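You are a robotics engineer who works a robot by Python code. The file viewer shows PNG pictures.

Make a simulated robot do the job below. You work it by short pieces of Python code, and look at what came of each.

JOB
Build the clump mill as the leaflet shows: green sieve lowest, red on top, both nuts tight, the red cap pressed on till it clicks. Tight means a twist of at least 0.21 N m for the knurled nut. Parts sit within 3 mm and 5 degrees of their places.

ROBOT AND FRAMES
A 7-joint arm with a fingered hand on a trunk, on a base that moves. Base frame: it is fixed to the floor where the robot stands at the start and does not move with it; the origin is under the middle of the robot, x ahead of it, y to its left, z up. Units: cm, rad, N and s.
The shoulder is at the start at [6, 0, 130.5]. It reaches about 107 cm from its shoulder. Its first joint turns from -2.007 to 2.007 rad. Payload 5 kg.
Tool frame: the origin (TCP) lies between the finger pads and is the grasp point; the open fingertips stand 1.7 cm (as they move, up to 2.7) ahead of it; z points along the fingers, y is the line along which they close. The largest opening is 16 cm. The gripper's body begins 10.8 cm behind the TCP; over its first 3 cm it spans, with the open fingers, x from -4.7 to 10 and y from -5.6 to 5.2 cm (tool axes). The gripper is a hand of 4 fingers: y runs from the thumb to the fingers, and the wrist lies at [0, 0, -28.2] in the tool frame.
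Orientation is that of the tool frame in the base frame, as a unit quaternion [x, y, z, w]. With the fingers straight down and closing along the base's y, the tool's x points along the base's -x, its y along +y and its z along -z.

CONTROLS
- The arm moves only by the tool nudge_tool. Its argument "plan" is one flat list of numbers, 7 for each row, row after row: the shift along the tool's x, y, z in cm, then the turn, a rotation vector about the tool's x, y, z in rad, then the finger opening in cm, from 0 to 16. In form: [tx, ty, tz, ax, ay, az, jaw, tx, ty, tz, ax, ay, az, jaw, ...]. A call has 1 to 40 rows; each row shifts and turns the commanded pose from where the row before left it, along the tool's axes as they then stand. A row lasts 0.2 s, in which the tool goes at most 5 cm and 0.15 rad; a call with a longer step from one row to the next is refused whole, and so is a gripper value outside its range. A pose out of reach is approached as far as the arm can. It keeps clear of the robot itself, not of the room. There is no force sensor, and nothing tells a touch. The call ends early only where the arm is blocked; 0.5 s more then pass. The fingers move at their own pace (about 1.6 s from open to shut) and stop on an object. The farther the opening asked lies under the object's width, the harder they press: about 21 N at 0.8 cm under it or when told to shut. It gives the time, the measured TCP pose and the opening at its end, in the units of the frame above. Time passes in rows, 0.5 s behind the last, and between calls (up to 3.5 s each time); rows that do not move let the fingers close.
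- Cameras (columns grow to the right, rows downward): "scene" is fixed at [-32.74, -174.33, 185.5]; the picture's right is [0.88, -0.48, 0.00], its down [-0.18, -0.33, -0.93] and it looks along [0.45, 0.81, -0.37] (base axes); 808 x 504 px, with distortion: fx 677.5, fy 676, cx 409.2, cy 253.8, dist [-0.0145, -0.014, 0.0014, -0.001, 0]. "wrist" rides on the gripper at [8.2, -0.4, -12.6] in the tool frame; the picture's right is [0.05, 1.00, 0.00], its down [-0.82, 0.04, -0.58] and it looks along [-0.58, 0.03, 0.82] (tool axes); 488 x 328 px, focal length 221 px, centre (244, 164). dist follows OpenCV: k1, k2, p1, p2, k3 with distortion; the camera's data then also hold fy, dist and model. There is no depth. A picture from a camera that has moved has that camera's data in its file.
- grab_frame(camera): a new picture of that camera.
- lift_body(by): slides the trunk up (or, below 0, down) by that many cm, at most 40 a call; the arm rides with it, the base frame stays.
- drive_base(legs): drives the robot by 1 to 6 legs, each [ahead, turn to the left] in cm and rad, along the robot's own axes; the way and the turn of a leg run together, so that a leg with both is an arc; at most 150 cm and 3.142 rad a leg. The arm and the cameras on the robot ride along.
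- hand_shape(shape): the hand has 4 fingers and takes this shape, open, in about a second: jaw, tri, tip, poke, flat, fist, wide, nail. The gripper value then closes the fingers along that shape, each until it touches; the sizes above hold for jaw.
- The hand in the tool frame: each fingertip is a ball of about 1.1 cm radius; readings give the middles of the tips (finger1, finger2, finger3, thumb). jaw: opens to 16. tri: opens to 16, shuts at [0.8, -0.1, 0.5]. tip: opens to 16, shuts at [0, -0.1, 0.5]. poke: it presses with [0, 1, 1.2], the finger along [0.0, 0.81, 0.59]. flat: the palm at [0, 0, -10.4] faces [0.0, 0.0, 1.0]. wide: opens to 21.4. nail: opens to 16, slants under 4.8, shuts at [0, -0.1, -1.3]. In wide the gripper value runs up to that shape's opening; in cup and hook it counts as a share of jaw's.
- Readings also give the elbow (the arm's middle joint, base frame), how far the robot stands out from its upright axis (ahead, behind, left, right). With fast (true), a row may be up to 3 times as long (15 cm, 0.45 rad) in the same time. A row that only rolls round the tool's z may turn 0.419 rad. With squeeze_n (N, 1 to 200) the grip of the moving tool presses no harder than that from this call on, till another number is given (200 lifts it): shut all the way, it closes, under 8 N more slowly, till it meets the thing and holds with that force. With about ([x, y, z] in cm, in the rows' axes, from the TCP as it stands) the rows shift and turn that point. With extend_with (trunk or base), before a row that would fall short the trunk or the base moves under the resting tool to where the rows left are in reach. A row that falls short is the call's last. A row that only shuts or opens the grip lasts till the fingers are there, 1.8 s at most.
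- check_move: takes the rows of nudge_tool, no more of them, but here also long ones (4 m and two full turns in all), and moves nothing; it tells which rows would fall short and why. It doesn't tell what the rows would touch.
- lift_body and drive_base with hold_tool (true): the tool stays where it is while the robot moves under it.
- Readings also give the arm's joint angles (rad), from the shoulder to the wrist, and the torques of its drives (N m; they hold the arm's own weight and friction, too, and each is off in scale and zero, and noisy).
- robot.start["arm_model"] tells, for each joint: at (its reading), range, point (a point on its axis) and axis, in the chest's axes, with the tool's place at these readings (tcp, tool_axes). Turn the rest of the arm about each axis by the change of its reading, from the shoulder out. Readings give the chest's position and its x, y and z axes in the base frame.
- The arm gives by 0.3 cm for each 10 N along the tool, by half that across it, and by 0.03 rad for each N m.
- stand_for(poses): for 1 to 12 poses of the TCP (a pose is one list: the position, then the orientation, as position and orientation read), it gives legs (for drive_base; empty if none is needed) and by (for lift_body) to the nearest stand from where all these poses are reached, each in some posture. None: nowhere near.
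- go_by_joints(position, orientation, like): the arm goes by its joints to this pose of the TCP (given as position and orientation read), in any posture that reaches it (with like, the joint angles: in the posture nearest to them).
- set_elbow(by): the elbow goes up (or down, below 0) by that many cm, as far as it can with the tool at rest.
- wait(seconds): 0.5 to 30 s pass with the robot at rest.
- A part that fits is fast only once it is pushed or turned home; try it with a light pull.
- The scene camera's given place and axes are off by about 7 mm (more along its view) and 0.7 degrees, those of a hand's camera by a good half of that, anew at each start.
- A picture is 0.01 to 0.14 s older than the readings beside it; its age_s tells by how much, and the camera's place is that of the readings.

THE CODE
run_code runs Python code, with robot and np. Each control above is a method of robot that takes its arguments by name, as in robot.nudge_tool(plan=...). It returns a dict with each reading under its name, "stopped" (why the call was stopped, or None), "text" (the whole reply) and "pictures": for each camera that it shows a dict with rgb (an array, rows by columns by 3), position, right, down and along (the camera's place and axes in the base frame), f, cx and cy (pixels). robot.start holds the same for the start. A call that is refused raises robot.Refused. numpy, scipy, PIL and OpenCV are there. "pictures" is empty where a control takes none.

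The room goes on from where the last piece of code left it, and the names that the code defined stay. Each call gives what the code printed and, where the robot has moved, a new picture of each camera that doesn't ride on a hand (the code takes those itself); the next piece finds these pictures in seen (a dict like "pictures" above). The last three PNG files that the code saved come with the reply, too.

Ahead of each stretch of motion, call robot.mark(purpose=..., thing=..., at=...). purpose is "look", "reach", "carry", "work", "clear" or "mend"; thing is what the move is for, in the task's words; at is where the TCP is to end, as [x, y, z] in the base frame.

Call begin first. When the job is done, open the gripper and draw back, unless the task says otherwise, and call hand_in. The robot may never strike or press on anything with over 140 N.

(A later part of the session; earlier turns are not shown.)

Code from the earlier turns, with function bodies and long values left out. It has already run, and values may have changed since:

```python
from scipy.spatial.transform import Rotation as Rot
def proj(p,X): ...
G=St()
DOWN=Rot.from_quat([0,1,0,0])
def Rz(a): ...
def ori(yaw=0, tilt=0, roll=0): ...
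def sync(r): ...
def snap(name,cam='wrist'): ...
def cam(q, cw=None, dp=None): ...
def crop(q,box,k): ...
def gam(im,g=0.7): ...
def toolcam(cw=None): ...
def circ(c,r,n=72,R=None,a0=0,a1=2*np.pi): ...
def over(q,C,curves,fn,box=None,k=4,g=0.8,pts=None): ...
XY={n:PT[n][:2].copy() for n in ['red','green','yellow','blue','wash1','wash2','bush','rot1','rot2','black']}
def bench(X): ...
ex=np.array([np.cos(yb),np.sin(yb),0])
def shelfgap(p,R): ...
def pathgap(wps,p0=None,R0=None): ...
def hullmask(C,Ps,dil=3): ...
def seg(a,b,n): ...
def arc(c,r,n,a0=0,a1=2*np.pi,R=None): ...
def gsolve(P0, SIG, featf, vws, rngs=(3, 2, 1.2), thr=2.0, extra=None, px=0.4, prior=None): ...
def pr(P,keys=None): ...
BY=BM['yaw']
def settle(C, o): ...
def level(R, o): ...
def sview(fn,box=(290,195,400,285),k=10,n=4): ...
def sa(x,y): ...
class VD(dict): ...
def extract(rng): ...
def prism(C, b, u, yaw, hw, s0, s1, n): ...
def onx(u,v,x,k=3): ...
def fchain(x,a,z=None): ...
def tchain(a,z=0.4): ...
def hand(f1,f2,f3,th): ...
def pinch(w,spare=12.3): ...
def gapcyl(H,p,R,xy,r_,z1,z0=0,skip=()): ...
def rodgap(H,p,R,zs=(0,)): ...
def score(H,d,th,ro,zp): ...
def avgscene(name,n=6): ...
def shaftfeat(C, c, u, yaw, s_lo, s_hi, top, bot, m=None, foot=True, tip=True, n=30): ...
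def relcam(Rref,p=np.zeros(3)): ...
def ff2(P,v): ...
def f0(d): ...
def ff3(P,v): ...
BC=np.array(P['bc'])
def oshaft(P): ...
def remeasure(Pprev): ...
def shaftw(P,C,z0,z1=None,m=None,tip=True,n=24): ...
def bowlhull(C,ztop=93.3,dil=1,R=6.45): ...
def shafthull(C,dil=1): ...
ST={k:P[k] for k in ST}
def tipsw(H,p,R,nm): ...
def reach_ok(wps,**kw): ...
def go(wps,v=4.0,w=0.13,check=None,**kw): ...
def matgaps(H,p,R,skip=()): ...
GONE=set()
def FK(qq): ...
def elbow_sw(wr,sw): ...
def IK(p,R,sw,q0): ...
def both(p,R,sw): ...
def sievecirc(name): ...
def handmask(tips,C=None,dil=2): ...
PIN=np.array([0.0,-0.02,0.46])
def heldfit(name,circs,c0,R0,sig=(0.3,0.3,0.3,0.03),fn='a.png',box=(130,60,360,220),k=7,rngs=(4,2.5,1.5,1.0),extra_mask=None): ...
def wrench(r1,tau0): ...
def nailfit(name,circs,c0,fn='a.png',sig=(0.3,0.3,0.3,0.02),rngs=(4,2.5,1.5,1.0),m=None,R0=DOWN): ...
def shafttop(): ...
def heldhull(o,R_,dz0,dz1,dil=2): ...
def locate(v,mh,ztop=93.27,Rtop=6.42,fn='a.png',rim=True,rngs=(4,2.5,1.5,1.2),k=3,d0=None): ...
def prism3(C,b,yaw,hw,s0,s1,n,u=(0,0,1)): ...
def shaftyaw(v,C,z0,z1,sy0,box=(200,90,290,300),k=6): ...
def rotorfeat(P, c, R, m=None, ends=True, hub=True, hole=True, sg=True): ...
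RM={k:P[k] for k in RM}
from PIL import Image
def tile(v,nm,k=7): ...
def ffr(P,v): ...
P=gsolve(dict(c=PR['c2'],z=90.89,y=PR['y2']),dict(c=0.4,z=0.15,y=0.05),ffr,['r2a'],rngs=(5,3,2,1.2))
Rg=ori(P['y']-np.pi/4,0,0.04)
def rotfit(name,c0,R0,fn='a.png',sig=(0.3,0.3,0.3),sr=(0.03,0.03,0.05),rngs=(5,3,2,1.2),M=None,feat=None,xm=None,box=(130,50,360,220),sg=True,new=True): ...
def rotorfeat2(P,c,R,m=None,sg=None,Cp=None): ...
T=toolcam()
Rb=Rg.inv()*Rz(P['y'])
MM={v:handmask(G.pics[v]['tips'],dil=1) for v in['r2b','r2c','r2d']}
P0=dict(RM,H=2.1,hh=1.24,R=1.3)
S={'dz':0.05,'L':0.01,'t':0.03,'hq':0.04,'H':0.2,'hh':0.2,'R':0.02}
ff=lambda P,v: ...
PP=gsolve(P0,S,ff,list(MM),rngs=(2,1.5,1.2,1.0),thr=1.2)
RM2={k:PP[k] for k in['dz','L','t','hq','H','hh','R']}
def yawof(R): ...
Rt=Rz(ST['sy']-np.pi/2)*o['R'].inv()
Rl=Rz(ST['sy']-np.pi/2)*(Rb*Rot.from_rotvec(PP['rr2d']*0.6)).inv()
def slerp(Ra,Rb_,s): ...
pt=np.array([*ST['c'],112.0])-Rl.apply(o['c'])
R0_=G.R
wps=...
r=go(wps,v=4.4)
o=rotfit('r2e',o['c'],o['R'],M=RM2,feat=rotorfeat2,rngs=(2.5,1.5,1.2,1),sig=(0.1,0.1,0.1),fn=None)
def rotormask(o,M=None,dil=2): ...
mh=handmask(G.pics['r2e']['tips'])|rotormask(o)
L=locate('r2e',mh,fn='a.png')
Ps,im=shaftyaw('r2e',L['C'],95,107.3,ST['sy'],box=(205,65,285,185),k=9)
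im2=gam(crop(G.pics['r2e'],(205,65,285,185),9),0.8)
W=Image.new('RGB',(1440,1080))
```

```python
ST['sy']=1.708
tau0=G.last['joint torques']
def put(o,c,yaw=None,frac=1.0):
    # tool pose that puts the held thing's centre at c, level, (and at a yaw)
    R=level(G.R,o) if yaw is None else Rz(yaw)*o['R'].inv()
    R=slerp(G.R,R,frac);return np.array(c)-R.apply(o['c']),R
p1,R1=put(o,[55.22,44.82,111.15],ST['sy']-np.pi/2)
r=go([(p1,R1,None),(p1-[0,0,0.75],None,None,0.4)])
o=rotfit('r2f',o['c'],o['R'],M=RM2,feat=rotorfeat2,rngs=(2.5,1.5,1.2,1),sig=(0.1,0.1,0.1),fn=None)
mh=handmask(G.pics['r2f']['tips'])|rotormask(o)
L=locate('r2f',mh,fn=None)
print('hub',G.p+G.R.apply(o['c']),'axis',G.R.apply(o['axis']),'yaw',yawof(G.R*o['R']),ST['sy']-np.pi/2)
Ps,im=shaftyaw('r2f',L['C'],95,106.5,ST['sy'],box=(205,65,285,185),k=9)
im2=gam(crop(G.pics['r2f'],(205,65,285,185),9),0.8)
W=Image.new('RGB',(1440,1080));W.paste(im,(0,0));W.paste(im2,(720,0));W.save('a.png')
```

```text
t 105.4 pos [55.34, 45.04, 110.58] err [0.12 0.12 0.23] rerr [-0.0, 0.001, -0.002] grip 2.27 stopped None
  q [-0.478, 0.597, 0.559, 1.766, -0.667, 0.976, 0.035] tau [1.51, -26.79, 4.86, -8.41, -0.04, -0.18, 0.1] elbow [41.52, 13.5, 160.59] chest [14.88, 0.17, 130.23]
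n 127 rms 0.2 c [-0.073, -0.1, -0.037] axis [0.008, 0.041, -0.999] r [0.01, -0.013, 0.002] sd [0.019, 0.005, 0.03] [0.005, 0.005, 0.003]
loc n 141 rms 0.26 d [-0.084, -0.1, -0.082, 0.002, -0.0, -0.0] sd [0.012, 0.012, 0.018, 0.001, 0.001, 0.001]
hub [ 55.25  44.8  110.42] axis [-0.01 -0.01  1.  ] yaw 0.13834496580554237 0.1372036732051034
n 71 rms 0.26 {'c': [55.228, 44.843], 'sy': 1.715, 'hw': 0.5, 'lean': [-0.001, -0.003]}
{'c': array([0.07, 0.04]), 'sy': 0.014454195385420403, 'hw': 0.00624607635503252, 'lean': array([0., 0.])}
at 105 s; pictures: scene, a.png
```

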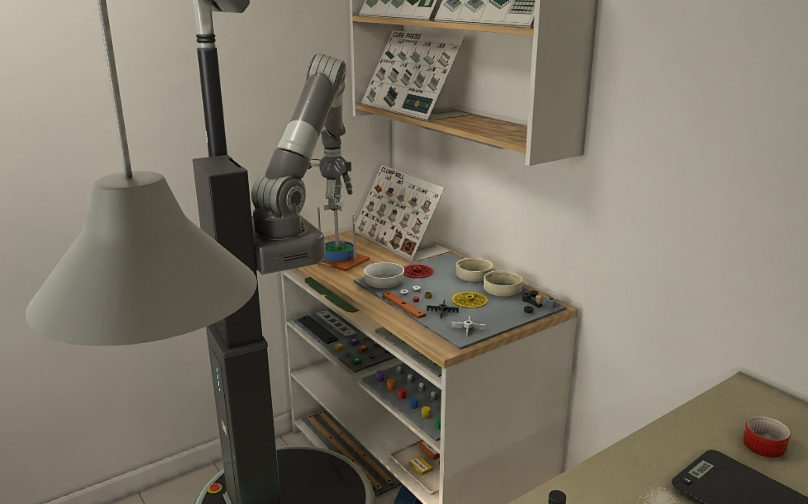

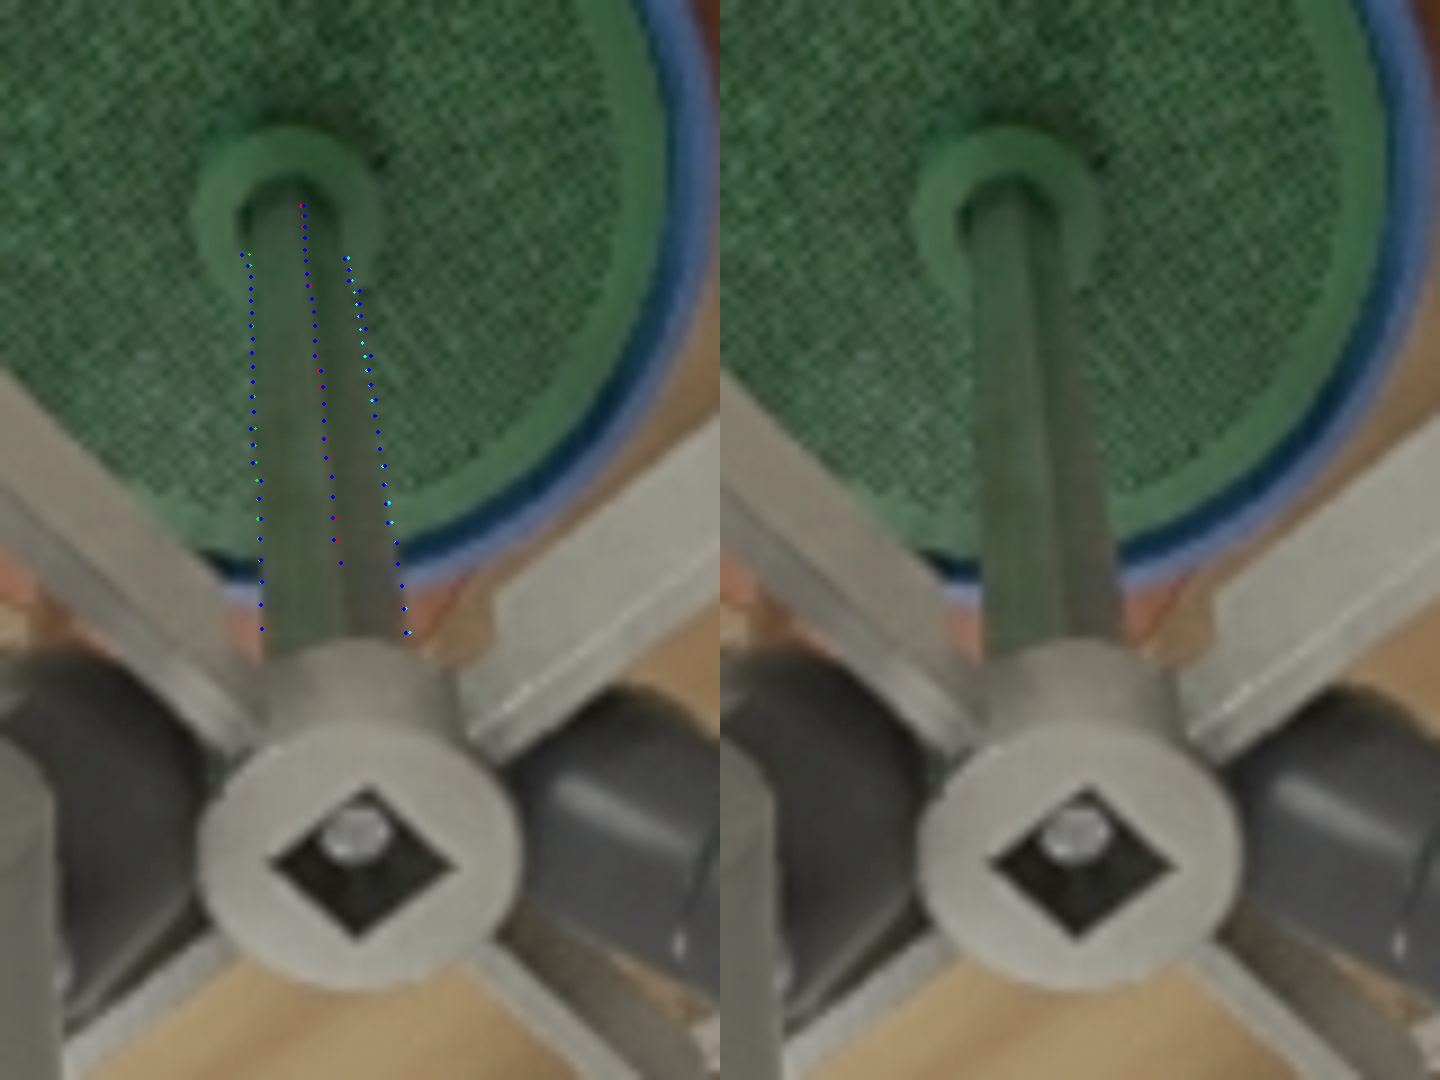

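```python
p1,R1=put(o,[55.22,44.81,109.0],ST['sy']-np.pi/2,0.5)
r=go([(p1,R1,None,0.4)])
def rcheck(name,o,ztop=93.27,fn='a.png',M=None,feat=None,xm=None):
    sm=hullmask(toolcam(),[np.concatenate([o['c']+o['R'].apply(circ([0,0,z],0.75)) for z in(0,max(0.1,ST['top']-G.p[2]))])],1)
    o=rotfit(name,o['c'],o['R'],M=M or RM2,feat=feat or rotorfeat2,rngs=(3,1.5,1.2,1),sig=(0.1,0.1,0.2),fn=None,xm=sm)
    mh=handmask(G.pics[name]['tips'])|rotormask(o,M)
    L=locate(name,mh,ztop=ztop,fn=fn)
    print('hub',G.p+G.R.apply(o['c']),'axis',G.R.apply(o['axis']),'yaw',yawof(G.R*o['R']),ST['sy']%(np.pi/2));return o,L
o,L=rcheck('r2g',o)
```

```text
t 106.5 pos [55.38, 44.97, 109.14] err [0.16 0.03 0.17] rerr [-0.005, 0.003, 0.002] grip 2.27 stopped None
  q [-0.49, 0.625, 0.545, 1.761, -0.675, 0.963, 0.047] tau [0.32, -27.88, 4.56, -8.32, -0.17, -0.09, 0.22] elbow [42.31, 13.79, 159.88] chest [14.89, 0.19, 130.23]
n 100 rms 0.22 c [-0.071, -0.105, -0.038] axis [0.007, 0.042, -0.999] r [0.0, 0.001, -0.001] sd [0.022, 0.006, 0.036] [0.005, 0.005, 0.003]
loc n 139 rms 0.26 d [-0.103, -0.127, -0.18, 0.002, -0.001, -0.0] sd [0.009, 0.01, 0.017, 0.001, 0.001, 0.001]
hub [ 55.29  44.85 109.02] axis [-0.01 -0.    1.  ] yaw 0.13607336667912237 0.1372036732051034
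at 107 s; pictures: scene, a.png
```

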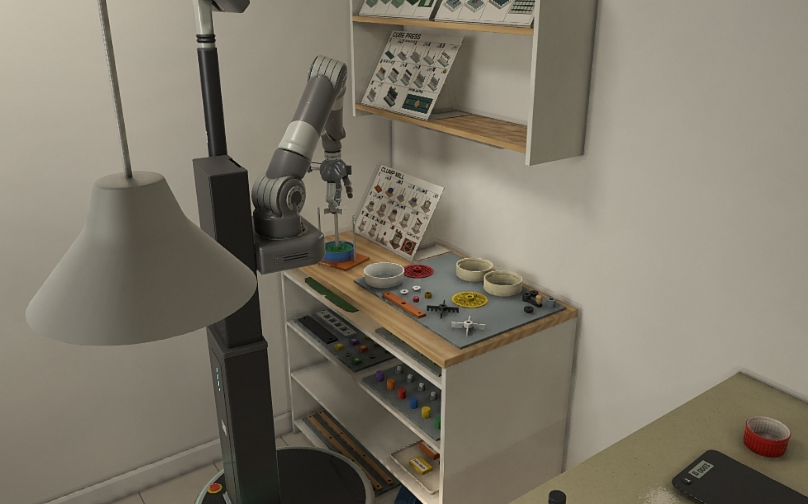

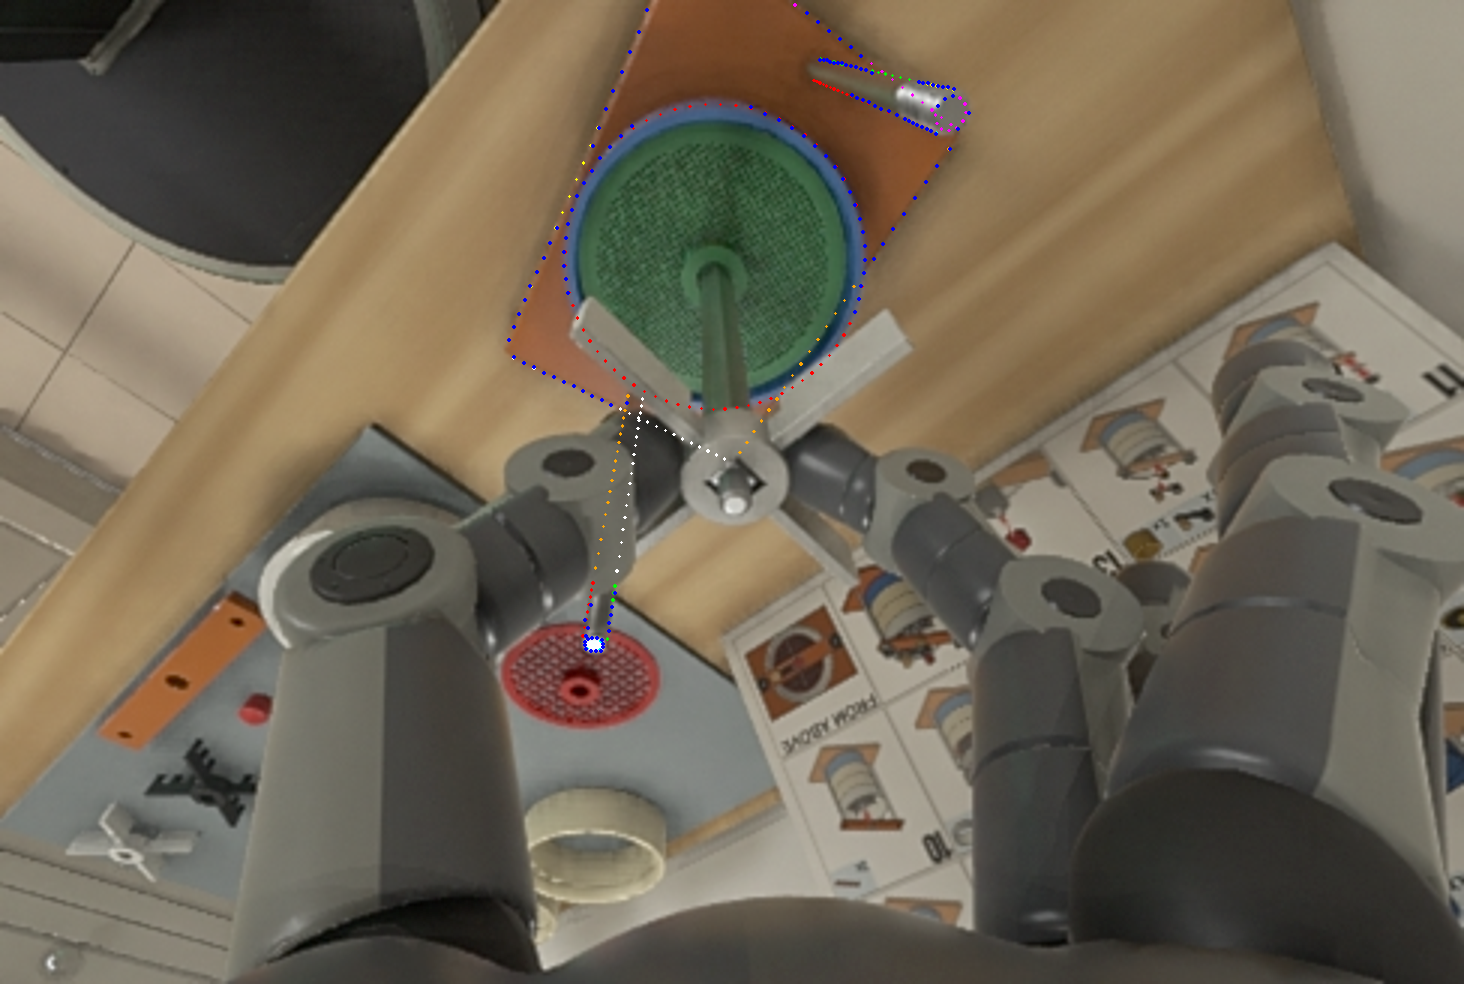

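```python
p1,R1=put(o,[55.22,44.81,100.15],ST['sy']-np.pi/2,0.3)
r=go([(p1+[0,0,1.2],R1,None,1.6),(p1,R1,None,0.6)])
o,L=rcheck('r2h',o,fn='b.png')
print(G.p)
```

```text
t 108.4 pos [55.14, 45.07, 100.18] err [-0.09  0.13  0.06] rerr [0.002, -0.001, 0.0] grip 2.27 stopped None
  q [-0.553, 0.766, 0.464, 1.778, -0.716, 0.777, 0.173] tau [0.74, -28.66, 4.2, -7.49, -0.24, 0.12, 0.15] elbow [44.94, 16.99, 155.8] chest [14.87, 0.17, 130.23]
n 99 rms 0.23 c [-0.057, -0.106, -0.083] axis [-0.004, 0.04, -0.999] r [0.009, 0.007, 0.0] sd [0.02, 0.006, 0.034] [0.005, 0.005, 0.003]
loc n 148 rms 0.25 d [-0.055, -0.02, -0.071, 0.001, 0.001, 0.0] sd [0.005, 0.005, 0.014, 0.001, 0.001, 0.001]
hub [ 55.13  44.82 100.21] axis [ 0.   -0.01  1.  ] yaw 0.13769657578291222 0.1372036732051034
[ 55.15  44.94 100.14]
at 108 s; pictures: scene, b.png
```

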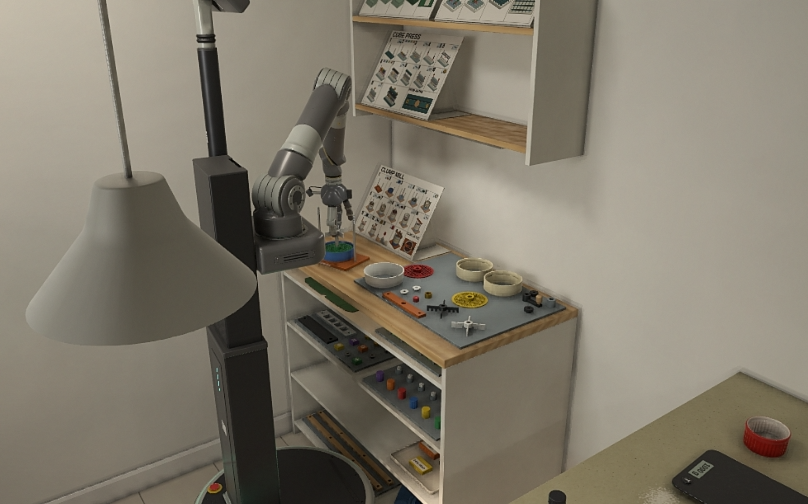

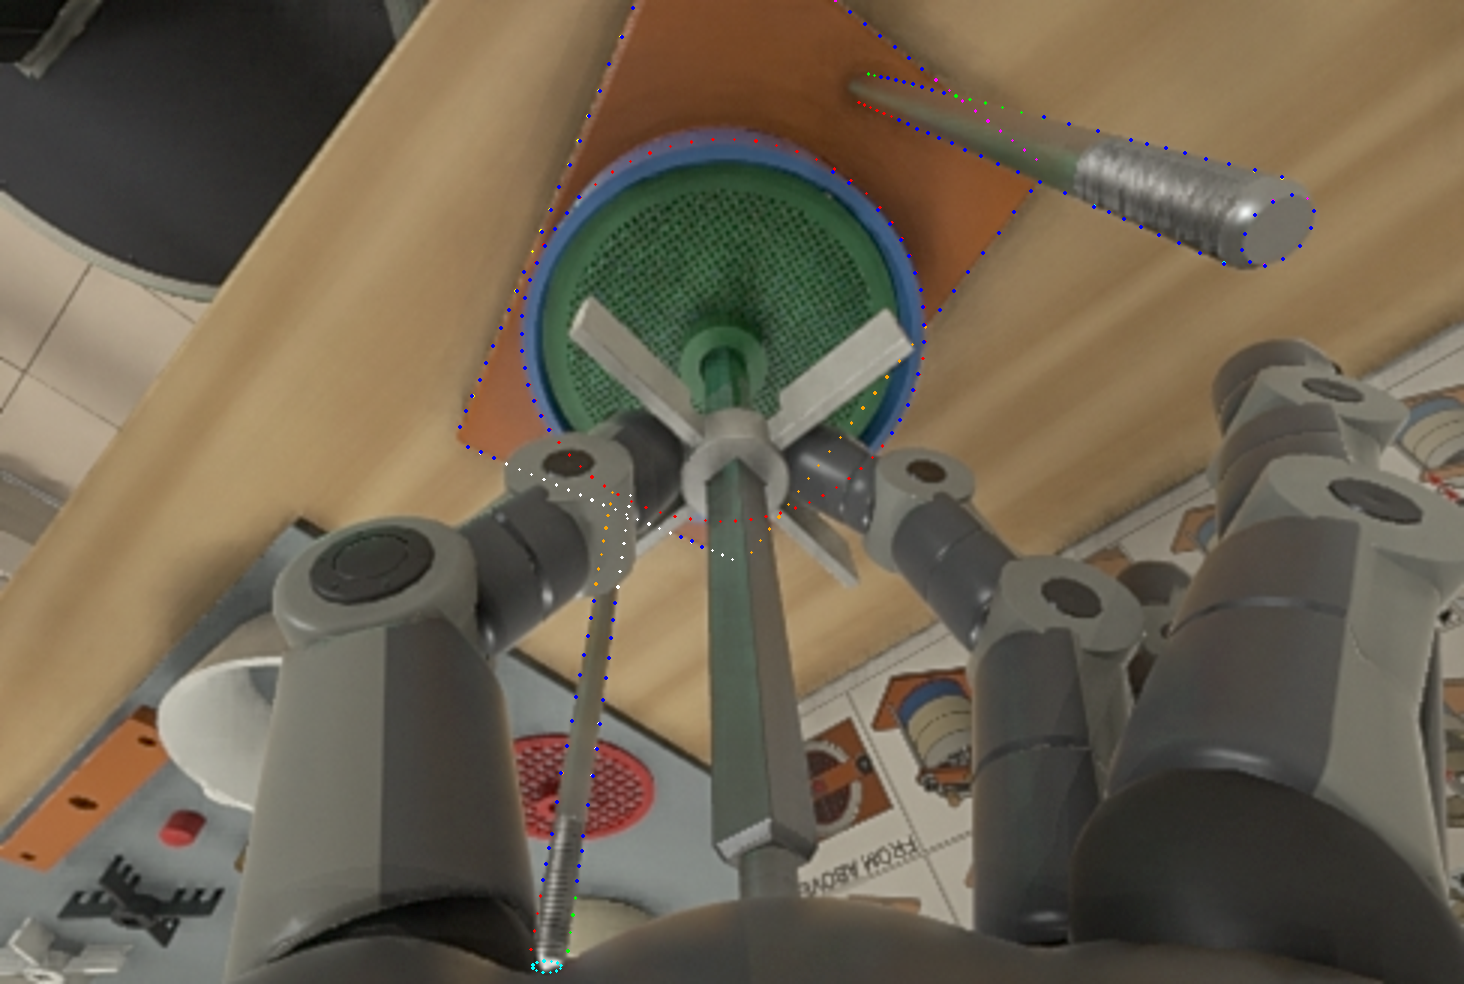

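```python
robot.mark(purpose='clear',thing='grey rotor',at=[55.2,44.9,113.0])
r=go([(None,None,4.2)]);GONE.add('rot2')
q=snap('r2i');mh=handmask(q['tips'])
L=locate('r2i',mh,fn=None);C=L['C']
def seatrotor(name,C,z0,y0,mh,M=None,fn='a.png',box=(160,30,330,200)):
    q=G.pics[name];m=mh|hullmask(C,[np.concatenate([circ([*ST['c'],z],0.75) for z in(z0,110)])],1)
    ff=lambda P,v:(C,rotorfeat2(M or RM2,np.array([*P['c'],P['z']]),Rz(P['y']),m,Cp=C['position']))
    P=gsolve(dict(c=ST['c'],z=z0,y=y0),dict(c=0.1,z=0.5,y=0.05),ff,[name],rngs=(4,2.5,1.5,1));pr(P);print(P['_sd'])
    over(q,C,[f[0] for f in ff(P,0)[1]],fn,box,6,pts=P['_pts'][name]);return P
P=seatrotor('r2i',C,94.9,ST['sy'],mh)
sview('b.png',box=(310,190,375,275),k=11)
```

```text
t 109.6 pos [55.14, 45.07, 100.19] err [-0.01  0.13  0.05] rerr [-0.001, 0.001, -0.001] grip 4.04 stopped None
  q [-0.553, 0.766, 0.464, 1.778, -0.716, 0.777, 0.175] tau [0.72, -28.51, 4.99, -7.27, -0.06, -0.11, 0.18] elbow [44.94, 16.99, 155.8] chest [14.88, 0.18, 130.23]
loc n 164 rms 0.25 d [-0.056, -0.017, -0.101, 0.002, 0.001, -0.001] sd [0.005, 0.005, 0.013, 0.001, 0.0, 0.001]
n 113 rms 0.19 {'c': [55.214, 44.817], 'z': 95.002, 'y': 1.687}
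{'c': array([0.02, 0.01]), 'z': 0.061520112030799594, 'y': 0.0013854090443277877}
at 110 s; pictures: scene, a.png, b.png
```

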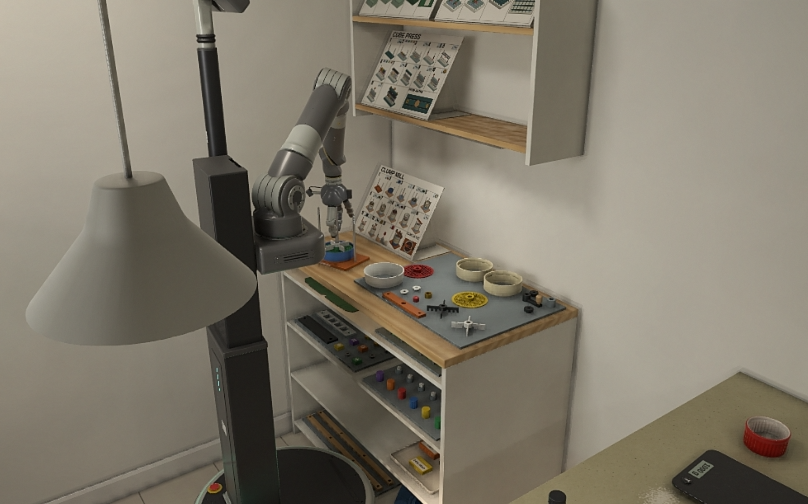

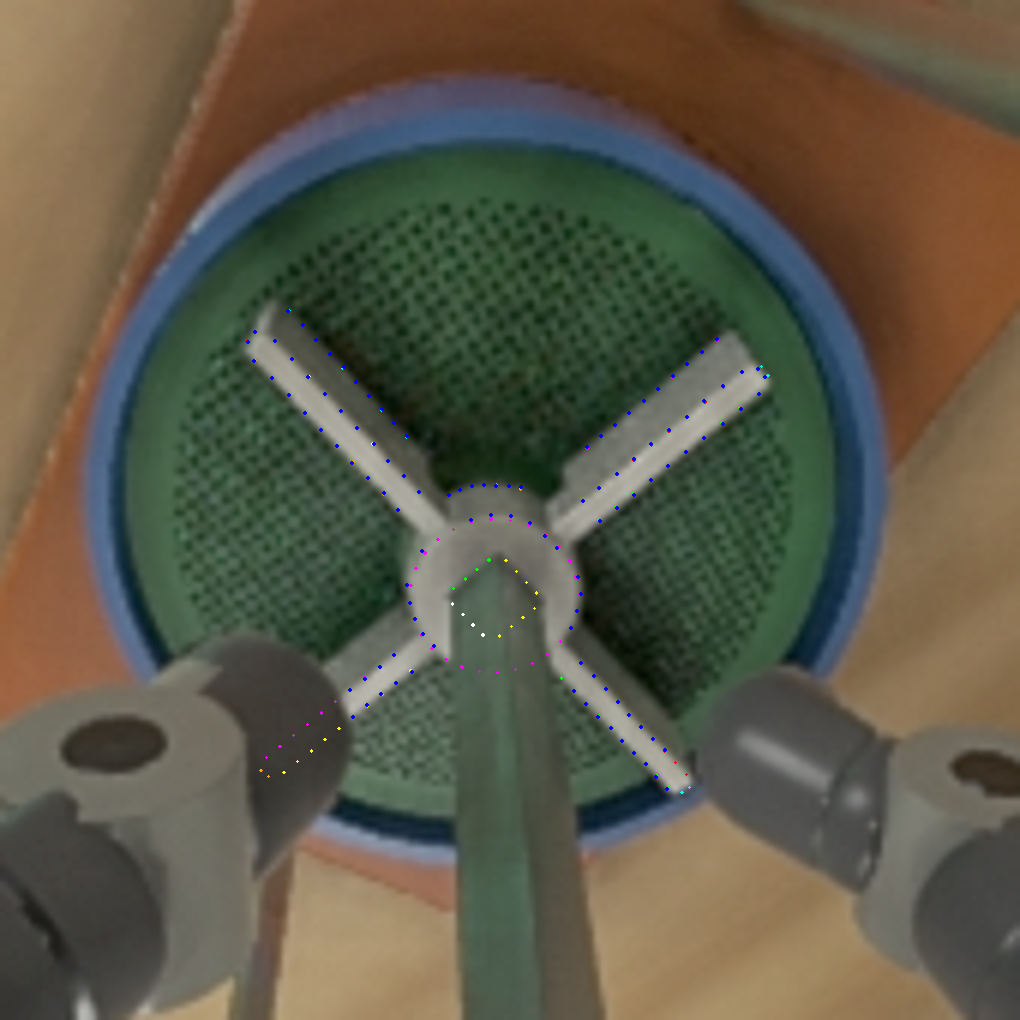

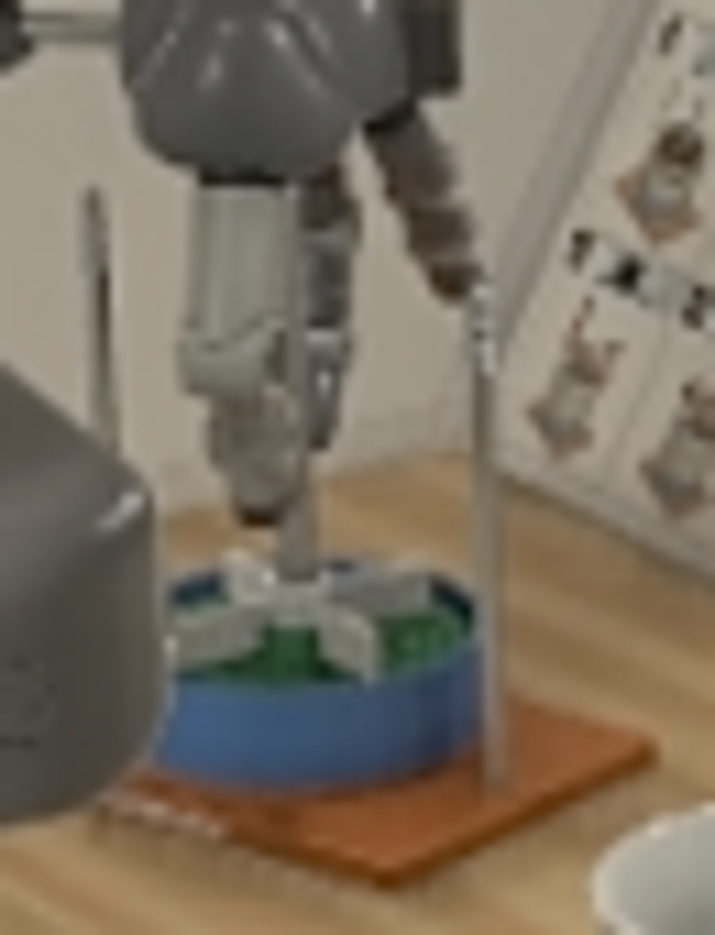

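```python
ST['sy']=1.70
def ringhand(shape,R,extra=0):
    # fingertip y for a ring of radius 6.42 centred on the pinch centre, hand attitude R
    def yy(x,r_,sgn):
        ys=np.linspace(5,10,501);Pp=R.apply(np.stack([x+0*ys,sgn*ys,0*ys],1));return ys[np.argmin(abs(np.hypot(Pp[:,0],Pp[:,1])-6.42-r_))]+extra
    if shape=='jaw': return hand(yy(3,1.0,1),yy(0,1.0,1),yy(-3,1.0,1),yy(0,1.2,-1))
    return hand(12.3 if extra else 11,yy(0,1.0,1),12.3 if extra else 11,yy(0,1.2,-1))
res=[]
for shape,dep in[('jaw',1.5),('jaw',0.8),('tip',0.9)]:
  for dl in np.r_[np.arange(-1.3,-0.5,0.08),np.arange(0.54,1.31,0.08)]:
    for tl in(0.42,0.47,0.52,0.58):
      for rl in(-0.1,-0.05,0,0.05,0.1):
        R=ori(BY+dl,tl,rl);p=np.array([*BC,96.85-dep])-R.apply(PIN);g=[]
        for ex_ in(0,0.6):
            H=ringhand(shape,R,ex_);g+=rodgap(H,p,R,zs=(0,3,6,9))
        g.append(gapcyl(H,p,R,ST['c'],0.4,109.94));g.append(gapcyl(H,p,R,ST['c'],0.69,108.9))
        res.append((shape,dep,round(dl,2),tl,rl,min(g),g))
for shape,dep in[('jaw',1.5),('jaw',0.8),('tip',0.9)]:
  for sg_ in(-1,1):
    for r0 in(0,1):
      rr=sorted([x for x in res if x[0]==shape and x[1]==dep and x[2]*sg_>0 and (r0 or x[4]==0)],key=lambda x:-x[5][0])
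      for x in rr[:2]: print(x[:5],x[5],x[6][2:])
```

```text
('jaw', 1.5, np.float64(-1.3), 0.58, 0) (-0.7, 'body') [(-0.7, 'body'), (8.7, 'th'), (1.9, 'body'), (1.6, 'body')]
('jaw', 1.5, np.float64(-1.3), 0.47, 0) (-0.8, 'body') [(-0.8, 'body'), (8.7, 'th'), (0.6, 'body'), (0.3, 'body')]
('jaw', 1.5, np.float64(-1.3), 0.58, 0) (-0.7, 'body') [(-0.7, 'body'), (8.7, 'th'), (1.9, 'body'), (1.6, 'body')]
('jaw', 1.5, np.float64(-0.74), 0.58, -0.05) (-0.7, 'f1') [(-0.7, 'f1'), (4.6, 'th'), (2.0, 'body'), (1.7, 'body')]
('jaw', 1.5, np.float64(0.78), 0.47, 0) (-0.0, 'th') [(2.1, 'f3'), (0.0, 'th'), (0.4, 'body'), (0.1, 'body')]
('jaw', 1.5, np.float64(0.7), 0.47, 0) (-0.2, 'th') [(1.5, 'f3'), (-0.1, 'th'), (0.4, 'body'), (0.1, 'body')]
('jaw', 1.5, np.float64(0.78), 0.47, -0.05) (0.2, 'body') [(2.1, 'f3'), (0.3, 'th'), (0.5, 'body'), (0.2, 'body')]
('jaw', 1.5, np.float64(0.86), 0.52, -0.1) (0.2, 'th') [(2.8, 'f3'), (0.3, 'th'), (1.0, 'body'), (0.8, 'body')]
('jaw', 0.8, np.float64(-1.3), 0.58, 0) (-0.7, 'body') [(-0.7, 'body'), (8.7, 'th'), (1.9, 'body'), (1.6, 'body')]
('jaw', 0.8, np.float64(-1.3), 0.47, 0) (-0.8, 'body') [(-0.8, 'body'), (8.7, 'th'), (0.6, 'body'), (0.3, 'body')]
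('jaw', 0.8, np.float64(-1.3), 0.58, 0) (-0.7, 'body') [(-0.7, 'body'), (8.7, 'th'), (1.9, 'body'), (1.6, 'body')]
('jaw', 0.8, np.float64(-0.74), 0.58, -0.05) (-0.7, 'f1') [(-0.7, 'f1'), (4.6, 'th'), (2.0, 'body'), (1.7, 'body')]
('jaw', 0.8, np.float64(0.78), 0.47, 0) (-0.0, 'th') [(2.1, 'f3'), (0.0, 'th'), (0.4, 'body'), (0.1, 'body')]
('jaw', 0.8, np.float64(0.7), 0.47, 0) (-0.2, 'th') [(1.5, 'f3'), (-0.1, 'th'), (0.4, 'body'), (0.1, 'body')]
('jaw', 0.8, np.float64(0.78), 0.47, -0.05) (0.2, 'body') [(2.1, 'f3'), (0.3, 'th'), (0.5, 'body'), (0.2, 'body')]
('jaw', 0.8, np.float64(0.86), 0.52, -0.1) (0.2, 'th') [(2.8, 'f3'), (0.3, 'th'), (1.0, 'body'), (0.8, 'body')]
('tip', 0.9, np.float64(-0.58), 0.52, 0) (-0.5, 'f2') [(-0.5, 'f2'), (3.4, 'th'), (1.1, 'body'), (0.9, 'body')]
('tip', 0.9, np.float64(-0.74), 0.58, 0) (-0.6, 'f1') [(-0.5, 'f2'), (4.6, 'th'), (1.9, 'body'), (1.6, 'body')]
('tip', 0.9, np.float64(-0.58), 0.47, -0.05) (-0.5, 'f1') [(-0.4, 'f2'), (3.4, 'th'), (0.6, 'body'), (0.3, 'body')]
('tip', 0.9, np.float64(-0.58), 0.52, 0) (-0.5, 'f2') [(-0.5, 'f2'), (3.4, 'th'), (1.1, 'body'), (0.9, 'body')]
('tip', 0.9, np.float64(0.78), 0.47, 0) (-0.0, 'th') [(4.8, 'f2'), (0.0, 'th'), (0.4, 'body'), (0.1, 'body')]
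('tip', 0.9, np.float64(0.7), 0.47, 0) (-0.2, 'th') [(4.2, 'f2'), (-0.1, 'th'), (0.4, 'body'), (0.1, 'body')]
('tip', 0.9, np.float64(0.78), 0.47, -0.05) (0.2, 'body') [(4.8, 'f2'), (0.3, 'th'), (0.5, 'body'), (0.2, 'body')]
('tip', 0.9, np.float64(0.86), 0.52, -0.1) (0.2, 'th') [(5.4, 'f2'), (0.3, 'th'), (1.0, 'body'), (0.8, 'body')]
at 110 s; pictures: none, as the robot has not moved
```

```python
print(XY['ring1'],XY['ring2'],bench(np.array([*XY['ring1'],93.])))
for yaw in(-0.45,-0.55,-0.65,-0.8):
    H=hand(8.6,8.6,8.6,8.8);p=np.array([*XY['ring1'],93.1]);R=ori(yaw)
    X=p+R.apply(H[0][:,:3]);print(yaw,matgaps(H,p,R,skip=('ring1',)),'wall',round(102.5-(X@ex+H[0][:,3]).max(),1),shelfgap(p,R))
for yaw in(-0.55,-0.7,-0.9,-1.125):
    print(yaw,rodgap(hand(8.0,8.2,8.0,8.4),[*BC,99.7],ori(yaw),zs=(0,2,4,6,8)))
Rr=ori(-0.6,0,0.013);pr1=np.array([*XY['ring1'],93.9])
wps=[([55.15,44.94,109.5],None,None),([55.3,44.6,112.6],None,None),([58,39,113.3],None,None),([70,21,103.5],Rr,None),([82,12,97.8],Rr,None),(pr1+[-1.5,1,3.4],Rr,None),(pr1+[0,0,2.4],Rr,None),(pr1,Rr,None)]
print(reach_ok(wps),pathgap(wps))
def ringtile(v,nm,k=1):
    q=G.pics[v];C=cam(q);P=np.array([*XY[nm],91.5]);uv=proj(C,P[None])[0];d=(P-C['position'])@C['along'];h=int(9/d*220)
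    return gam(crop(q,(int(uv[0]-h),int(uv[1]-h),int(uv[0]+h),int(uv[1]+h)),1).resize((700,700),Image.BICUBIC),0.9)
W=Image.new('RGB',(1400,700));W.paste(ringtile('r2e','ring1'),(0,0));W.paste(ringtile('r2d','ring2'),(700,0));W.save('a.png')
```

```text
[91.21  6.69] [93.08 -7.68] [91.34 -4.68 93.  ]
-0.45 {'ring2': (1.1, 'th')} wall 2.8 (np.float64(9.323646538798728), np.float64(71.19445706000205))
-0.55 {'ring2': (1.9, 'th')} wall 2.3 (np.float64(9.323646538798728), np.float64(71.19445706000205))
-0.65 {} wall 1.9 (np.float64(9.323646538798728), np.float64(71.19445706000205))
-0.8 {} wall 1.4 (np.float64(9.323646538798728), np.float64(71.19445706000205))
-0.55 [(2.7, 'f1'), (3.8, 'body')]
-0.7 [(3.6, 'f1'), (4.2, 'body')]
-0.9 [(3.4, 'cam'), (4.6, 'body')]
-1.125 [(3.2, 'cam'), (4.8, 'body')]
(True, 'every row is in reach\nfingertips at the last pose, as now bent (base frame): [[95.8, 18.7, 95.4], [93.1, 9.4, 93.2], [100.7, 15.3, 95.3], [89.5, 4.1, 93.5]]') (array([21.2, 20.4, 19.7, 19.1, 18.8, 18.5, 18.5, 18. , 17.5, 17. , 16.5, 15.6, 14.8, 14. , 13.2, 12.6, 12. , 11.5, 11.1, 10.8, 10.7, 10.6, 10.5, 10.2,  9.7,
        9.4,  9.1,  8.7,  8.5,  8.2,  8. ,  7.9,  7.4,  7.1,  6.8,  6.6,  6.6,  6.9,  7.3,  8. ,  8.8]), np.float64(70.86690586075616))
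at 110 s; pictures: scene, a.png
```

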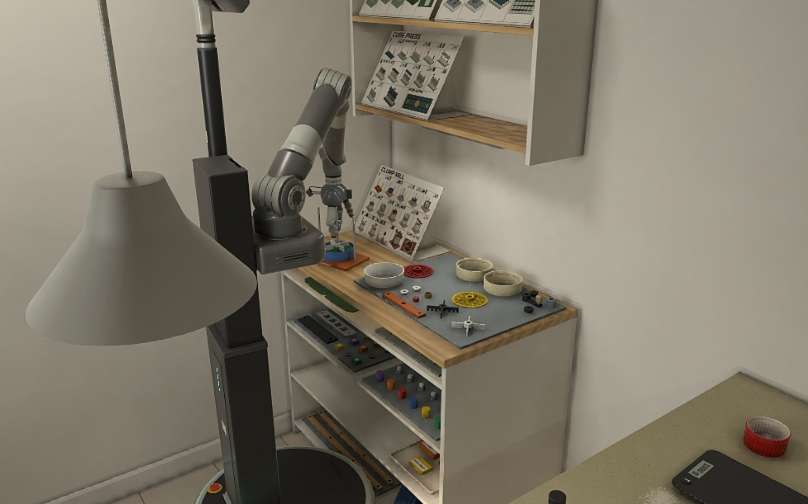

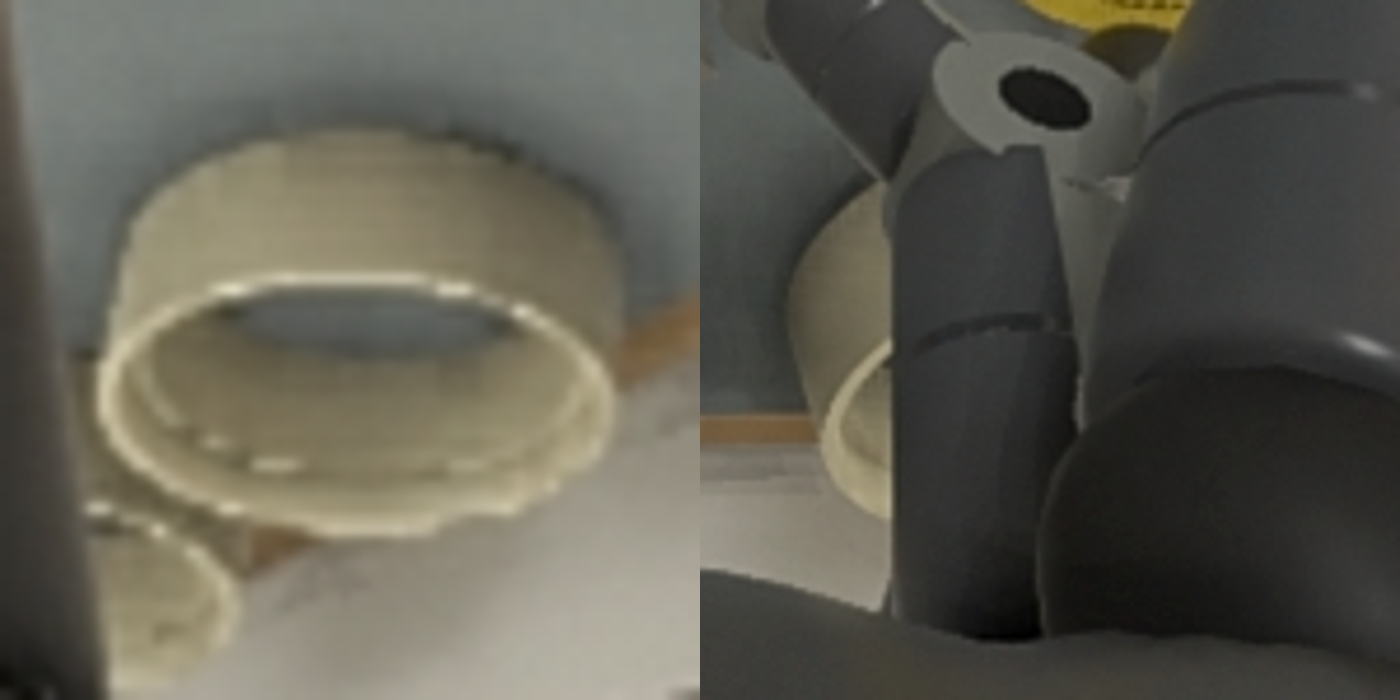

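```python
go([([55.15,44.94,109.5],None,None,3.5),([55.4,44.4,112.7],None,None,3.3),([57.5,40,113.2],None,None)],quiet=True)
robot.mark(purpose='reach',thing='beige ring',at=[*XY['ring1'],93.1])
r=robot.hand_shape(shape='jaw');G.last=r;G.jaw=16
Rr=ori(-0.58,0,0.013);pr1=np.array([*XY['ring1'],94.0])
wps=[([70,21,103.2],Rr,None),([82,12,97.2],Rr,15.2),(pr1+[-1.5,1,2.4],Rr,None),(pr1+[0,0,1.9],Rr,None,2.0),(pr1,Rr,None,1.0)]
r=go(wps,v=4.5);print(r['fingertips'])
RING=[(0,6.42,None),(0,5.97,None)]
o=heldfit('g1a',RING,G.R.inv().apply(np.array([*XY['ring1'],93.02])-G.p),G.R.inv(),sig=(0.4,0.4,0.3,0.008),box=(90,20,400,260),k=5,rngs=(3,2,1.5,1))
print(np.array(r['position'])+G.R.apply(o['c']))
```

```text
t 115.7 pos [91.33, 6.99, 93.91] err [ 0.12  0.3  -0.09] rerr [0.001, 0.012, -0.0] grip 15.2 stopped None
  q [0.11, 1.19, 0.396, 1.058, -0.747, 1.141, -0.995] tau [1.3, -38.06, 4.54, -9.19, 0.0, 0.05, 0.22] elbow [58.17, -2.7, 141.25] chest [14.89, 0.08, 130.31]
[[2.98, 8.57, 0.71], [0.01, 8.72, 0.71], [-3.02, 8.7, 0.67], [-0.02, -8.77, 0.4]]
in tool c [-0.108, -0.121, 0.843] axis [0.011, 0.012, -1.0] n 150 rms 0.44 sd [0.007, 0.008, 0.014, 0.003, 0.003]
[91.36  6.84 93.07]
at 116 s; pictures: scene, a.png
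```

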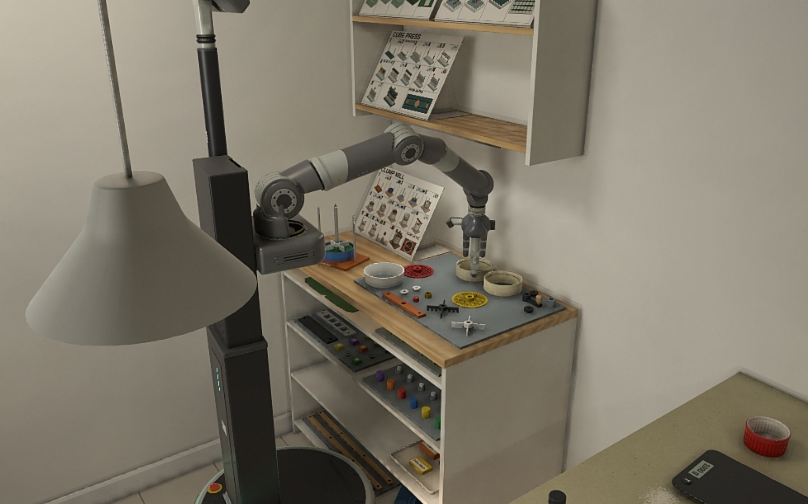

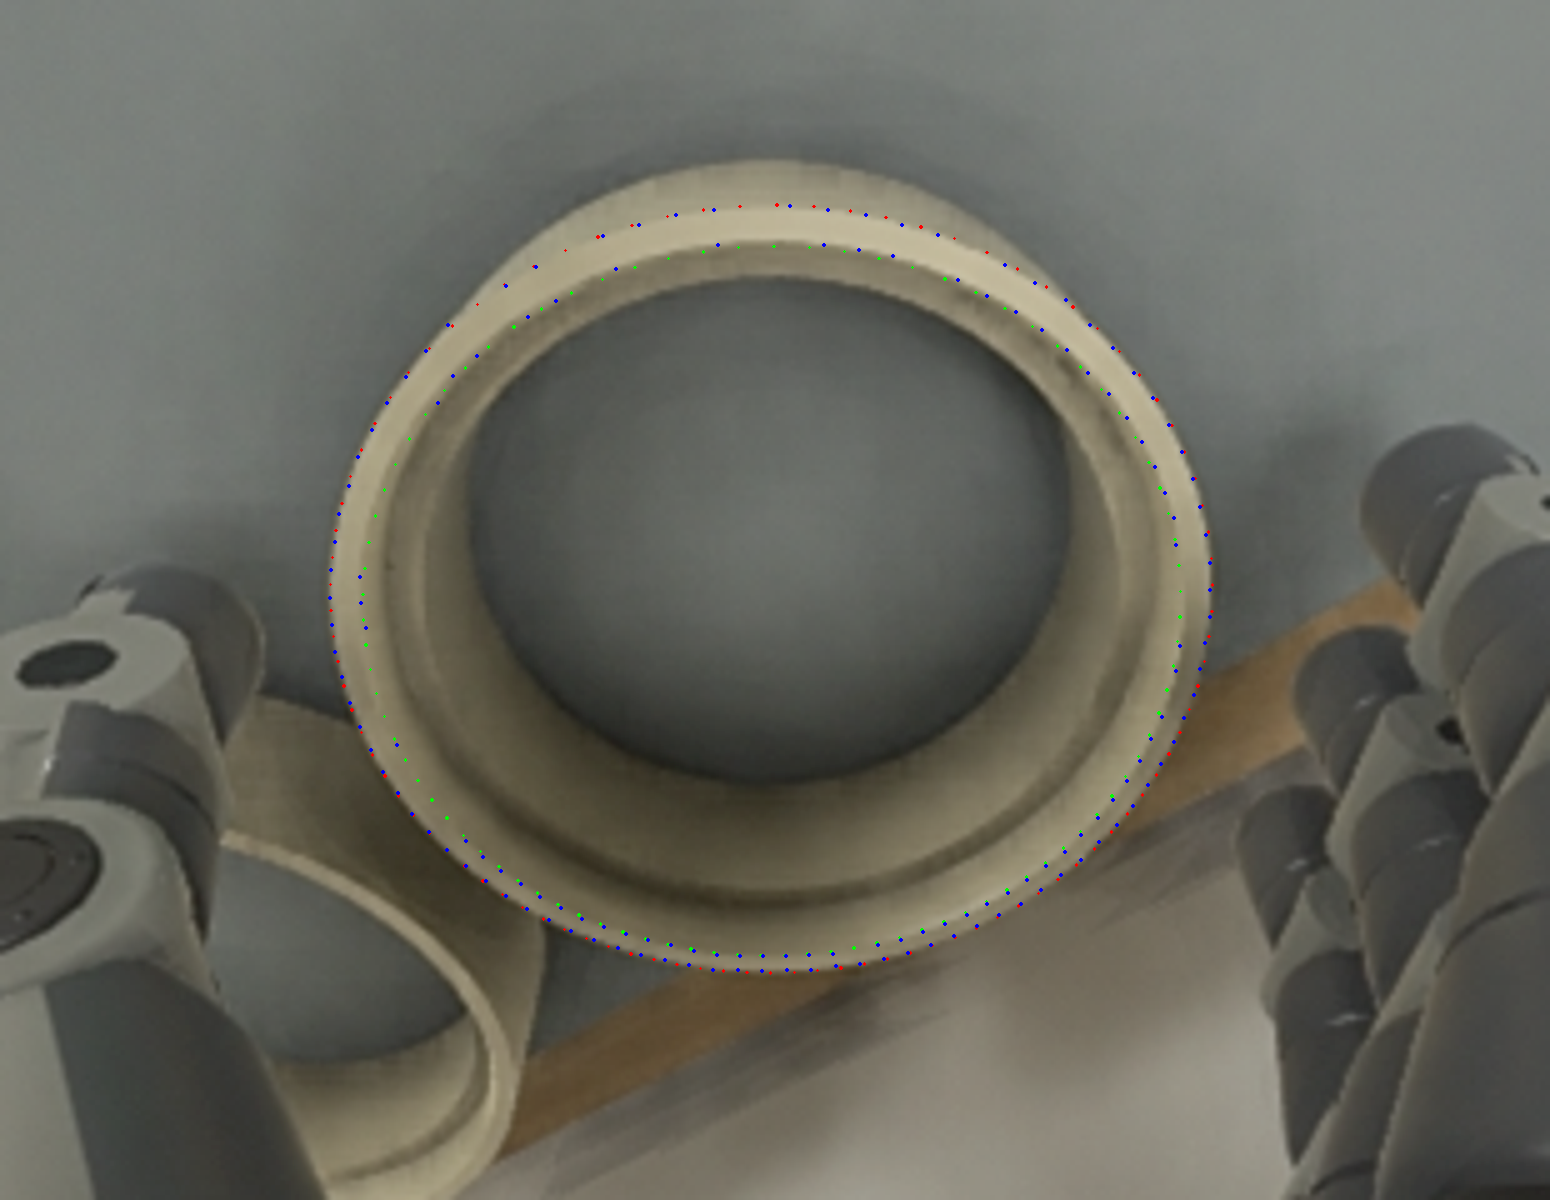

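```python
sync(G.last)
c=G.p+G.R.apply(o['c']);R1=G.R*Rot.from_rotvec([0,-0.008,0])
p1=c-R1.apply([0,-0.03,0.03])
go([(p1,R1,14.2,0.45)],quiet=True)
r=go([(None,None,0)],squeeze_n=9);print(r['fingertips'])
o=heldfit('g1b',RING,[0,0,0.05],o['R'],sig=(0.2,0.2,0.3,0.01),box=(90,20,400,260),k=5,rngs=(3,2,1.5,1),fn=None)
assert o['c'][2]<0.22
robot.mark(purpose='carry',thing='beige ring',at=[55.2,44.85,99.8])
r=go([(G.p+[-0.2,0.3,1.0],None,None,0.5),(G.p+[-1.6,1.2,2.5],None,None,1.2)]);print(r['fingertips'])
o=heldfit('g1c',RING,o['c'],o['R'],sig=(0.2,0.2,0.3,0.02),box=(90,20,400,260),k=5,rngs=(3,2,1.5,1))
```

```text
t 118.0 pos [91.38, 6.67, 93.11] err [ 0.01 -0.19  0.02] rerr [-0.002, 0.0, 0.002] grip 11.57 stopped None
  q [0.108, 1.199, 0.391, 1.059, -0.749, 1.119, -0.983] tau [0.45, -36.54, 4.83, -8.32, 0.08, 0.21, 0.08] elbow [58.06, -2.35, 140.94] chest [14.92, 0.08, 130.31]
[[3.0, 6.24, 0.59], [0.02, 7.06, 0.55], [-3.02, 6.33, 0.58], [0.01, -7.88, 0.38]]
in tool c [0.107, -0.225, -0.007] axis [-0.007, 0.012, -1.0] n 112 rms 0.4 sd [0.007, 0.008, 0.019, 0.003, 0.003]
t 119.5 pos [89.78, 7.81, 95.55] err [ 0.01 -0.25 -0.04] rerr [-0.003, -0.004, -0.002] grip 11.27 stopped None
  q [0.11, 1.117, 0.398, 1.164, -0.737, 1.093, -0.937] tau [0.63, -36.31, 4.97, -9.6, 0.02, 0.13, 0.1] elbow [57.15, -2.31, 143.96] chest [14.92, 0.08, 130.31]
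[[3.0, 6.24, 0.59], [-0.05, 7.03, 0.7], [-3.02, 6.33, 0.58], [0.06, -7.52, 0.46]]
in tool c [0.097, -0.12, 0.015] axis [-0.005, 0.018, -1.0] n 110 rms 0.49 sd [0.008, 0.01, 0.023, 0.003, 0.003]
at 119 s; pictures: scene, a.png
```

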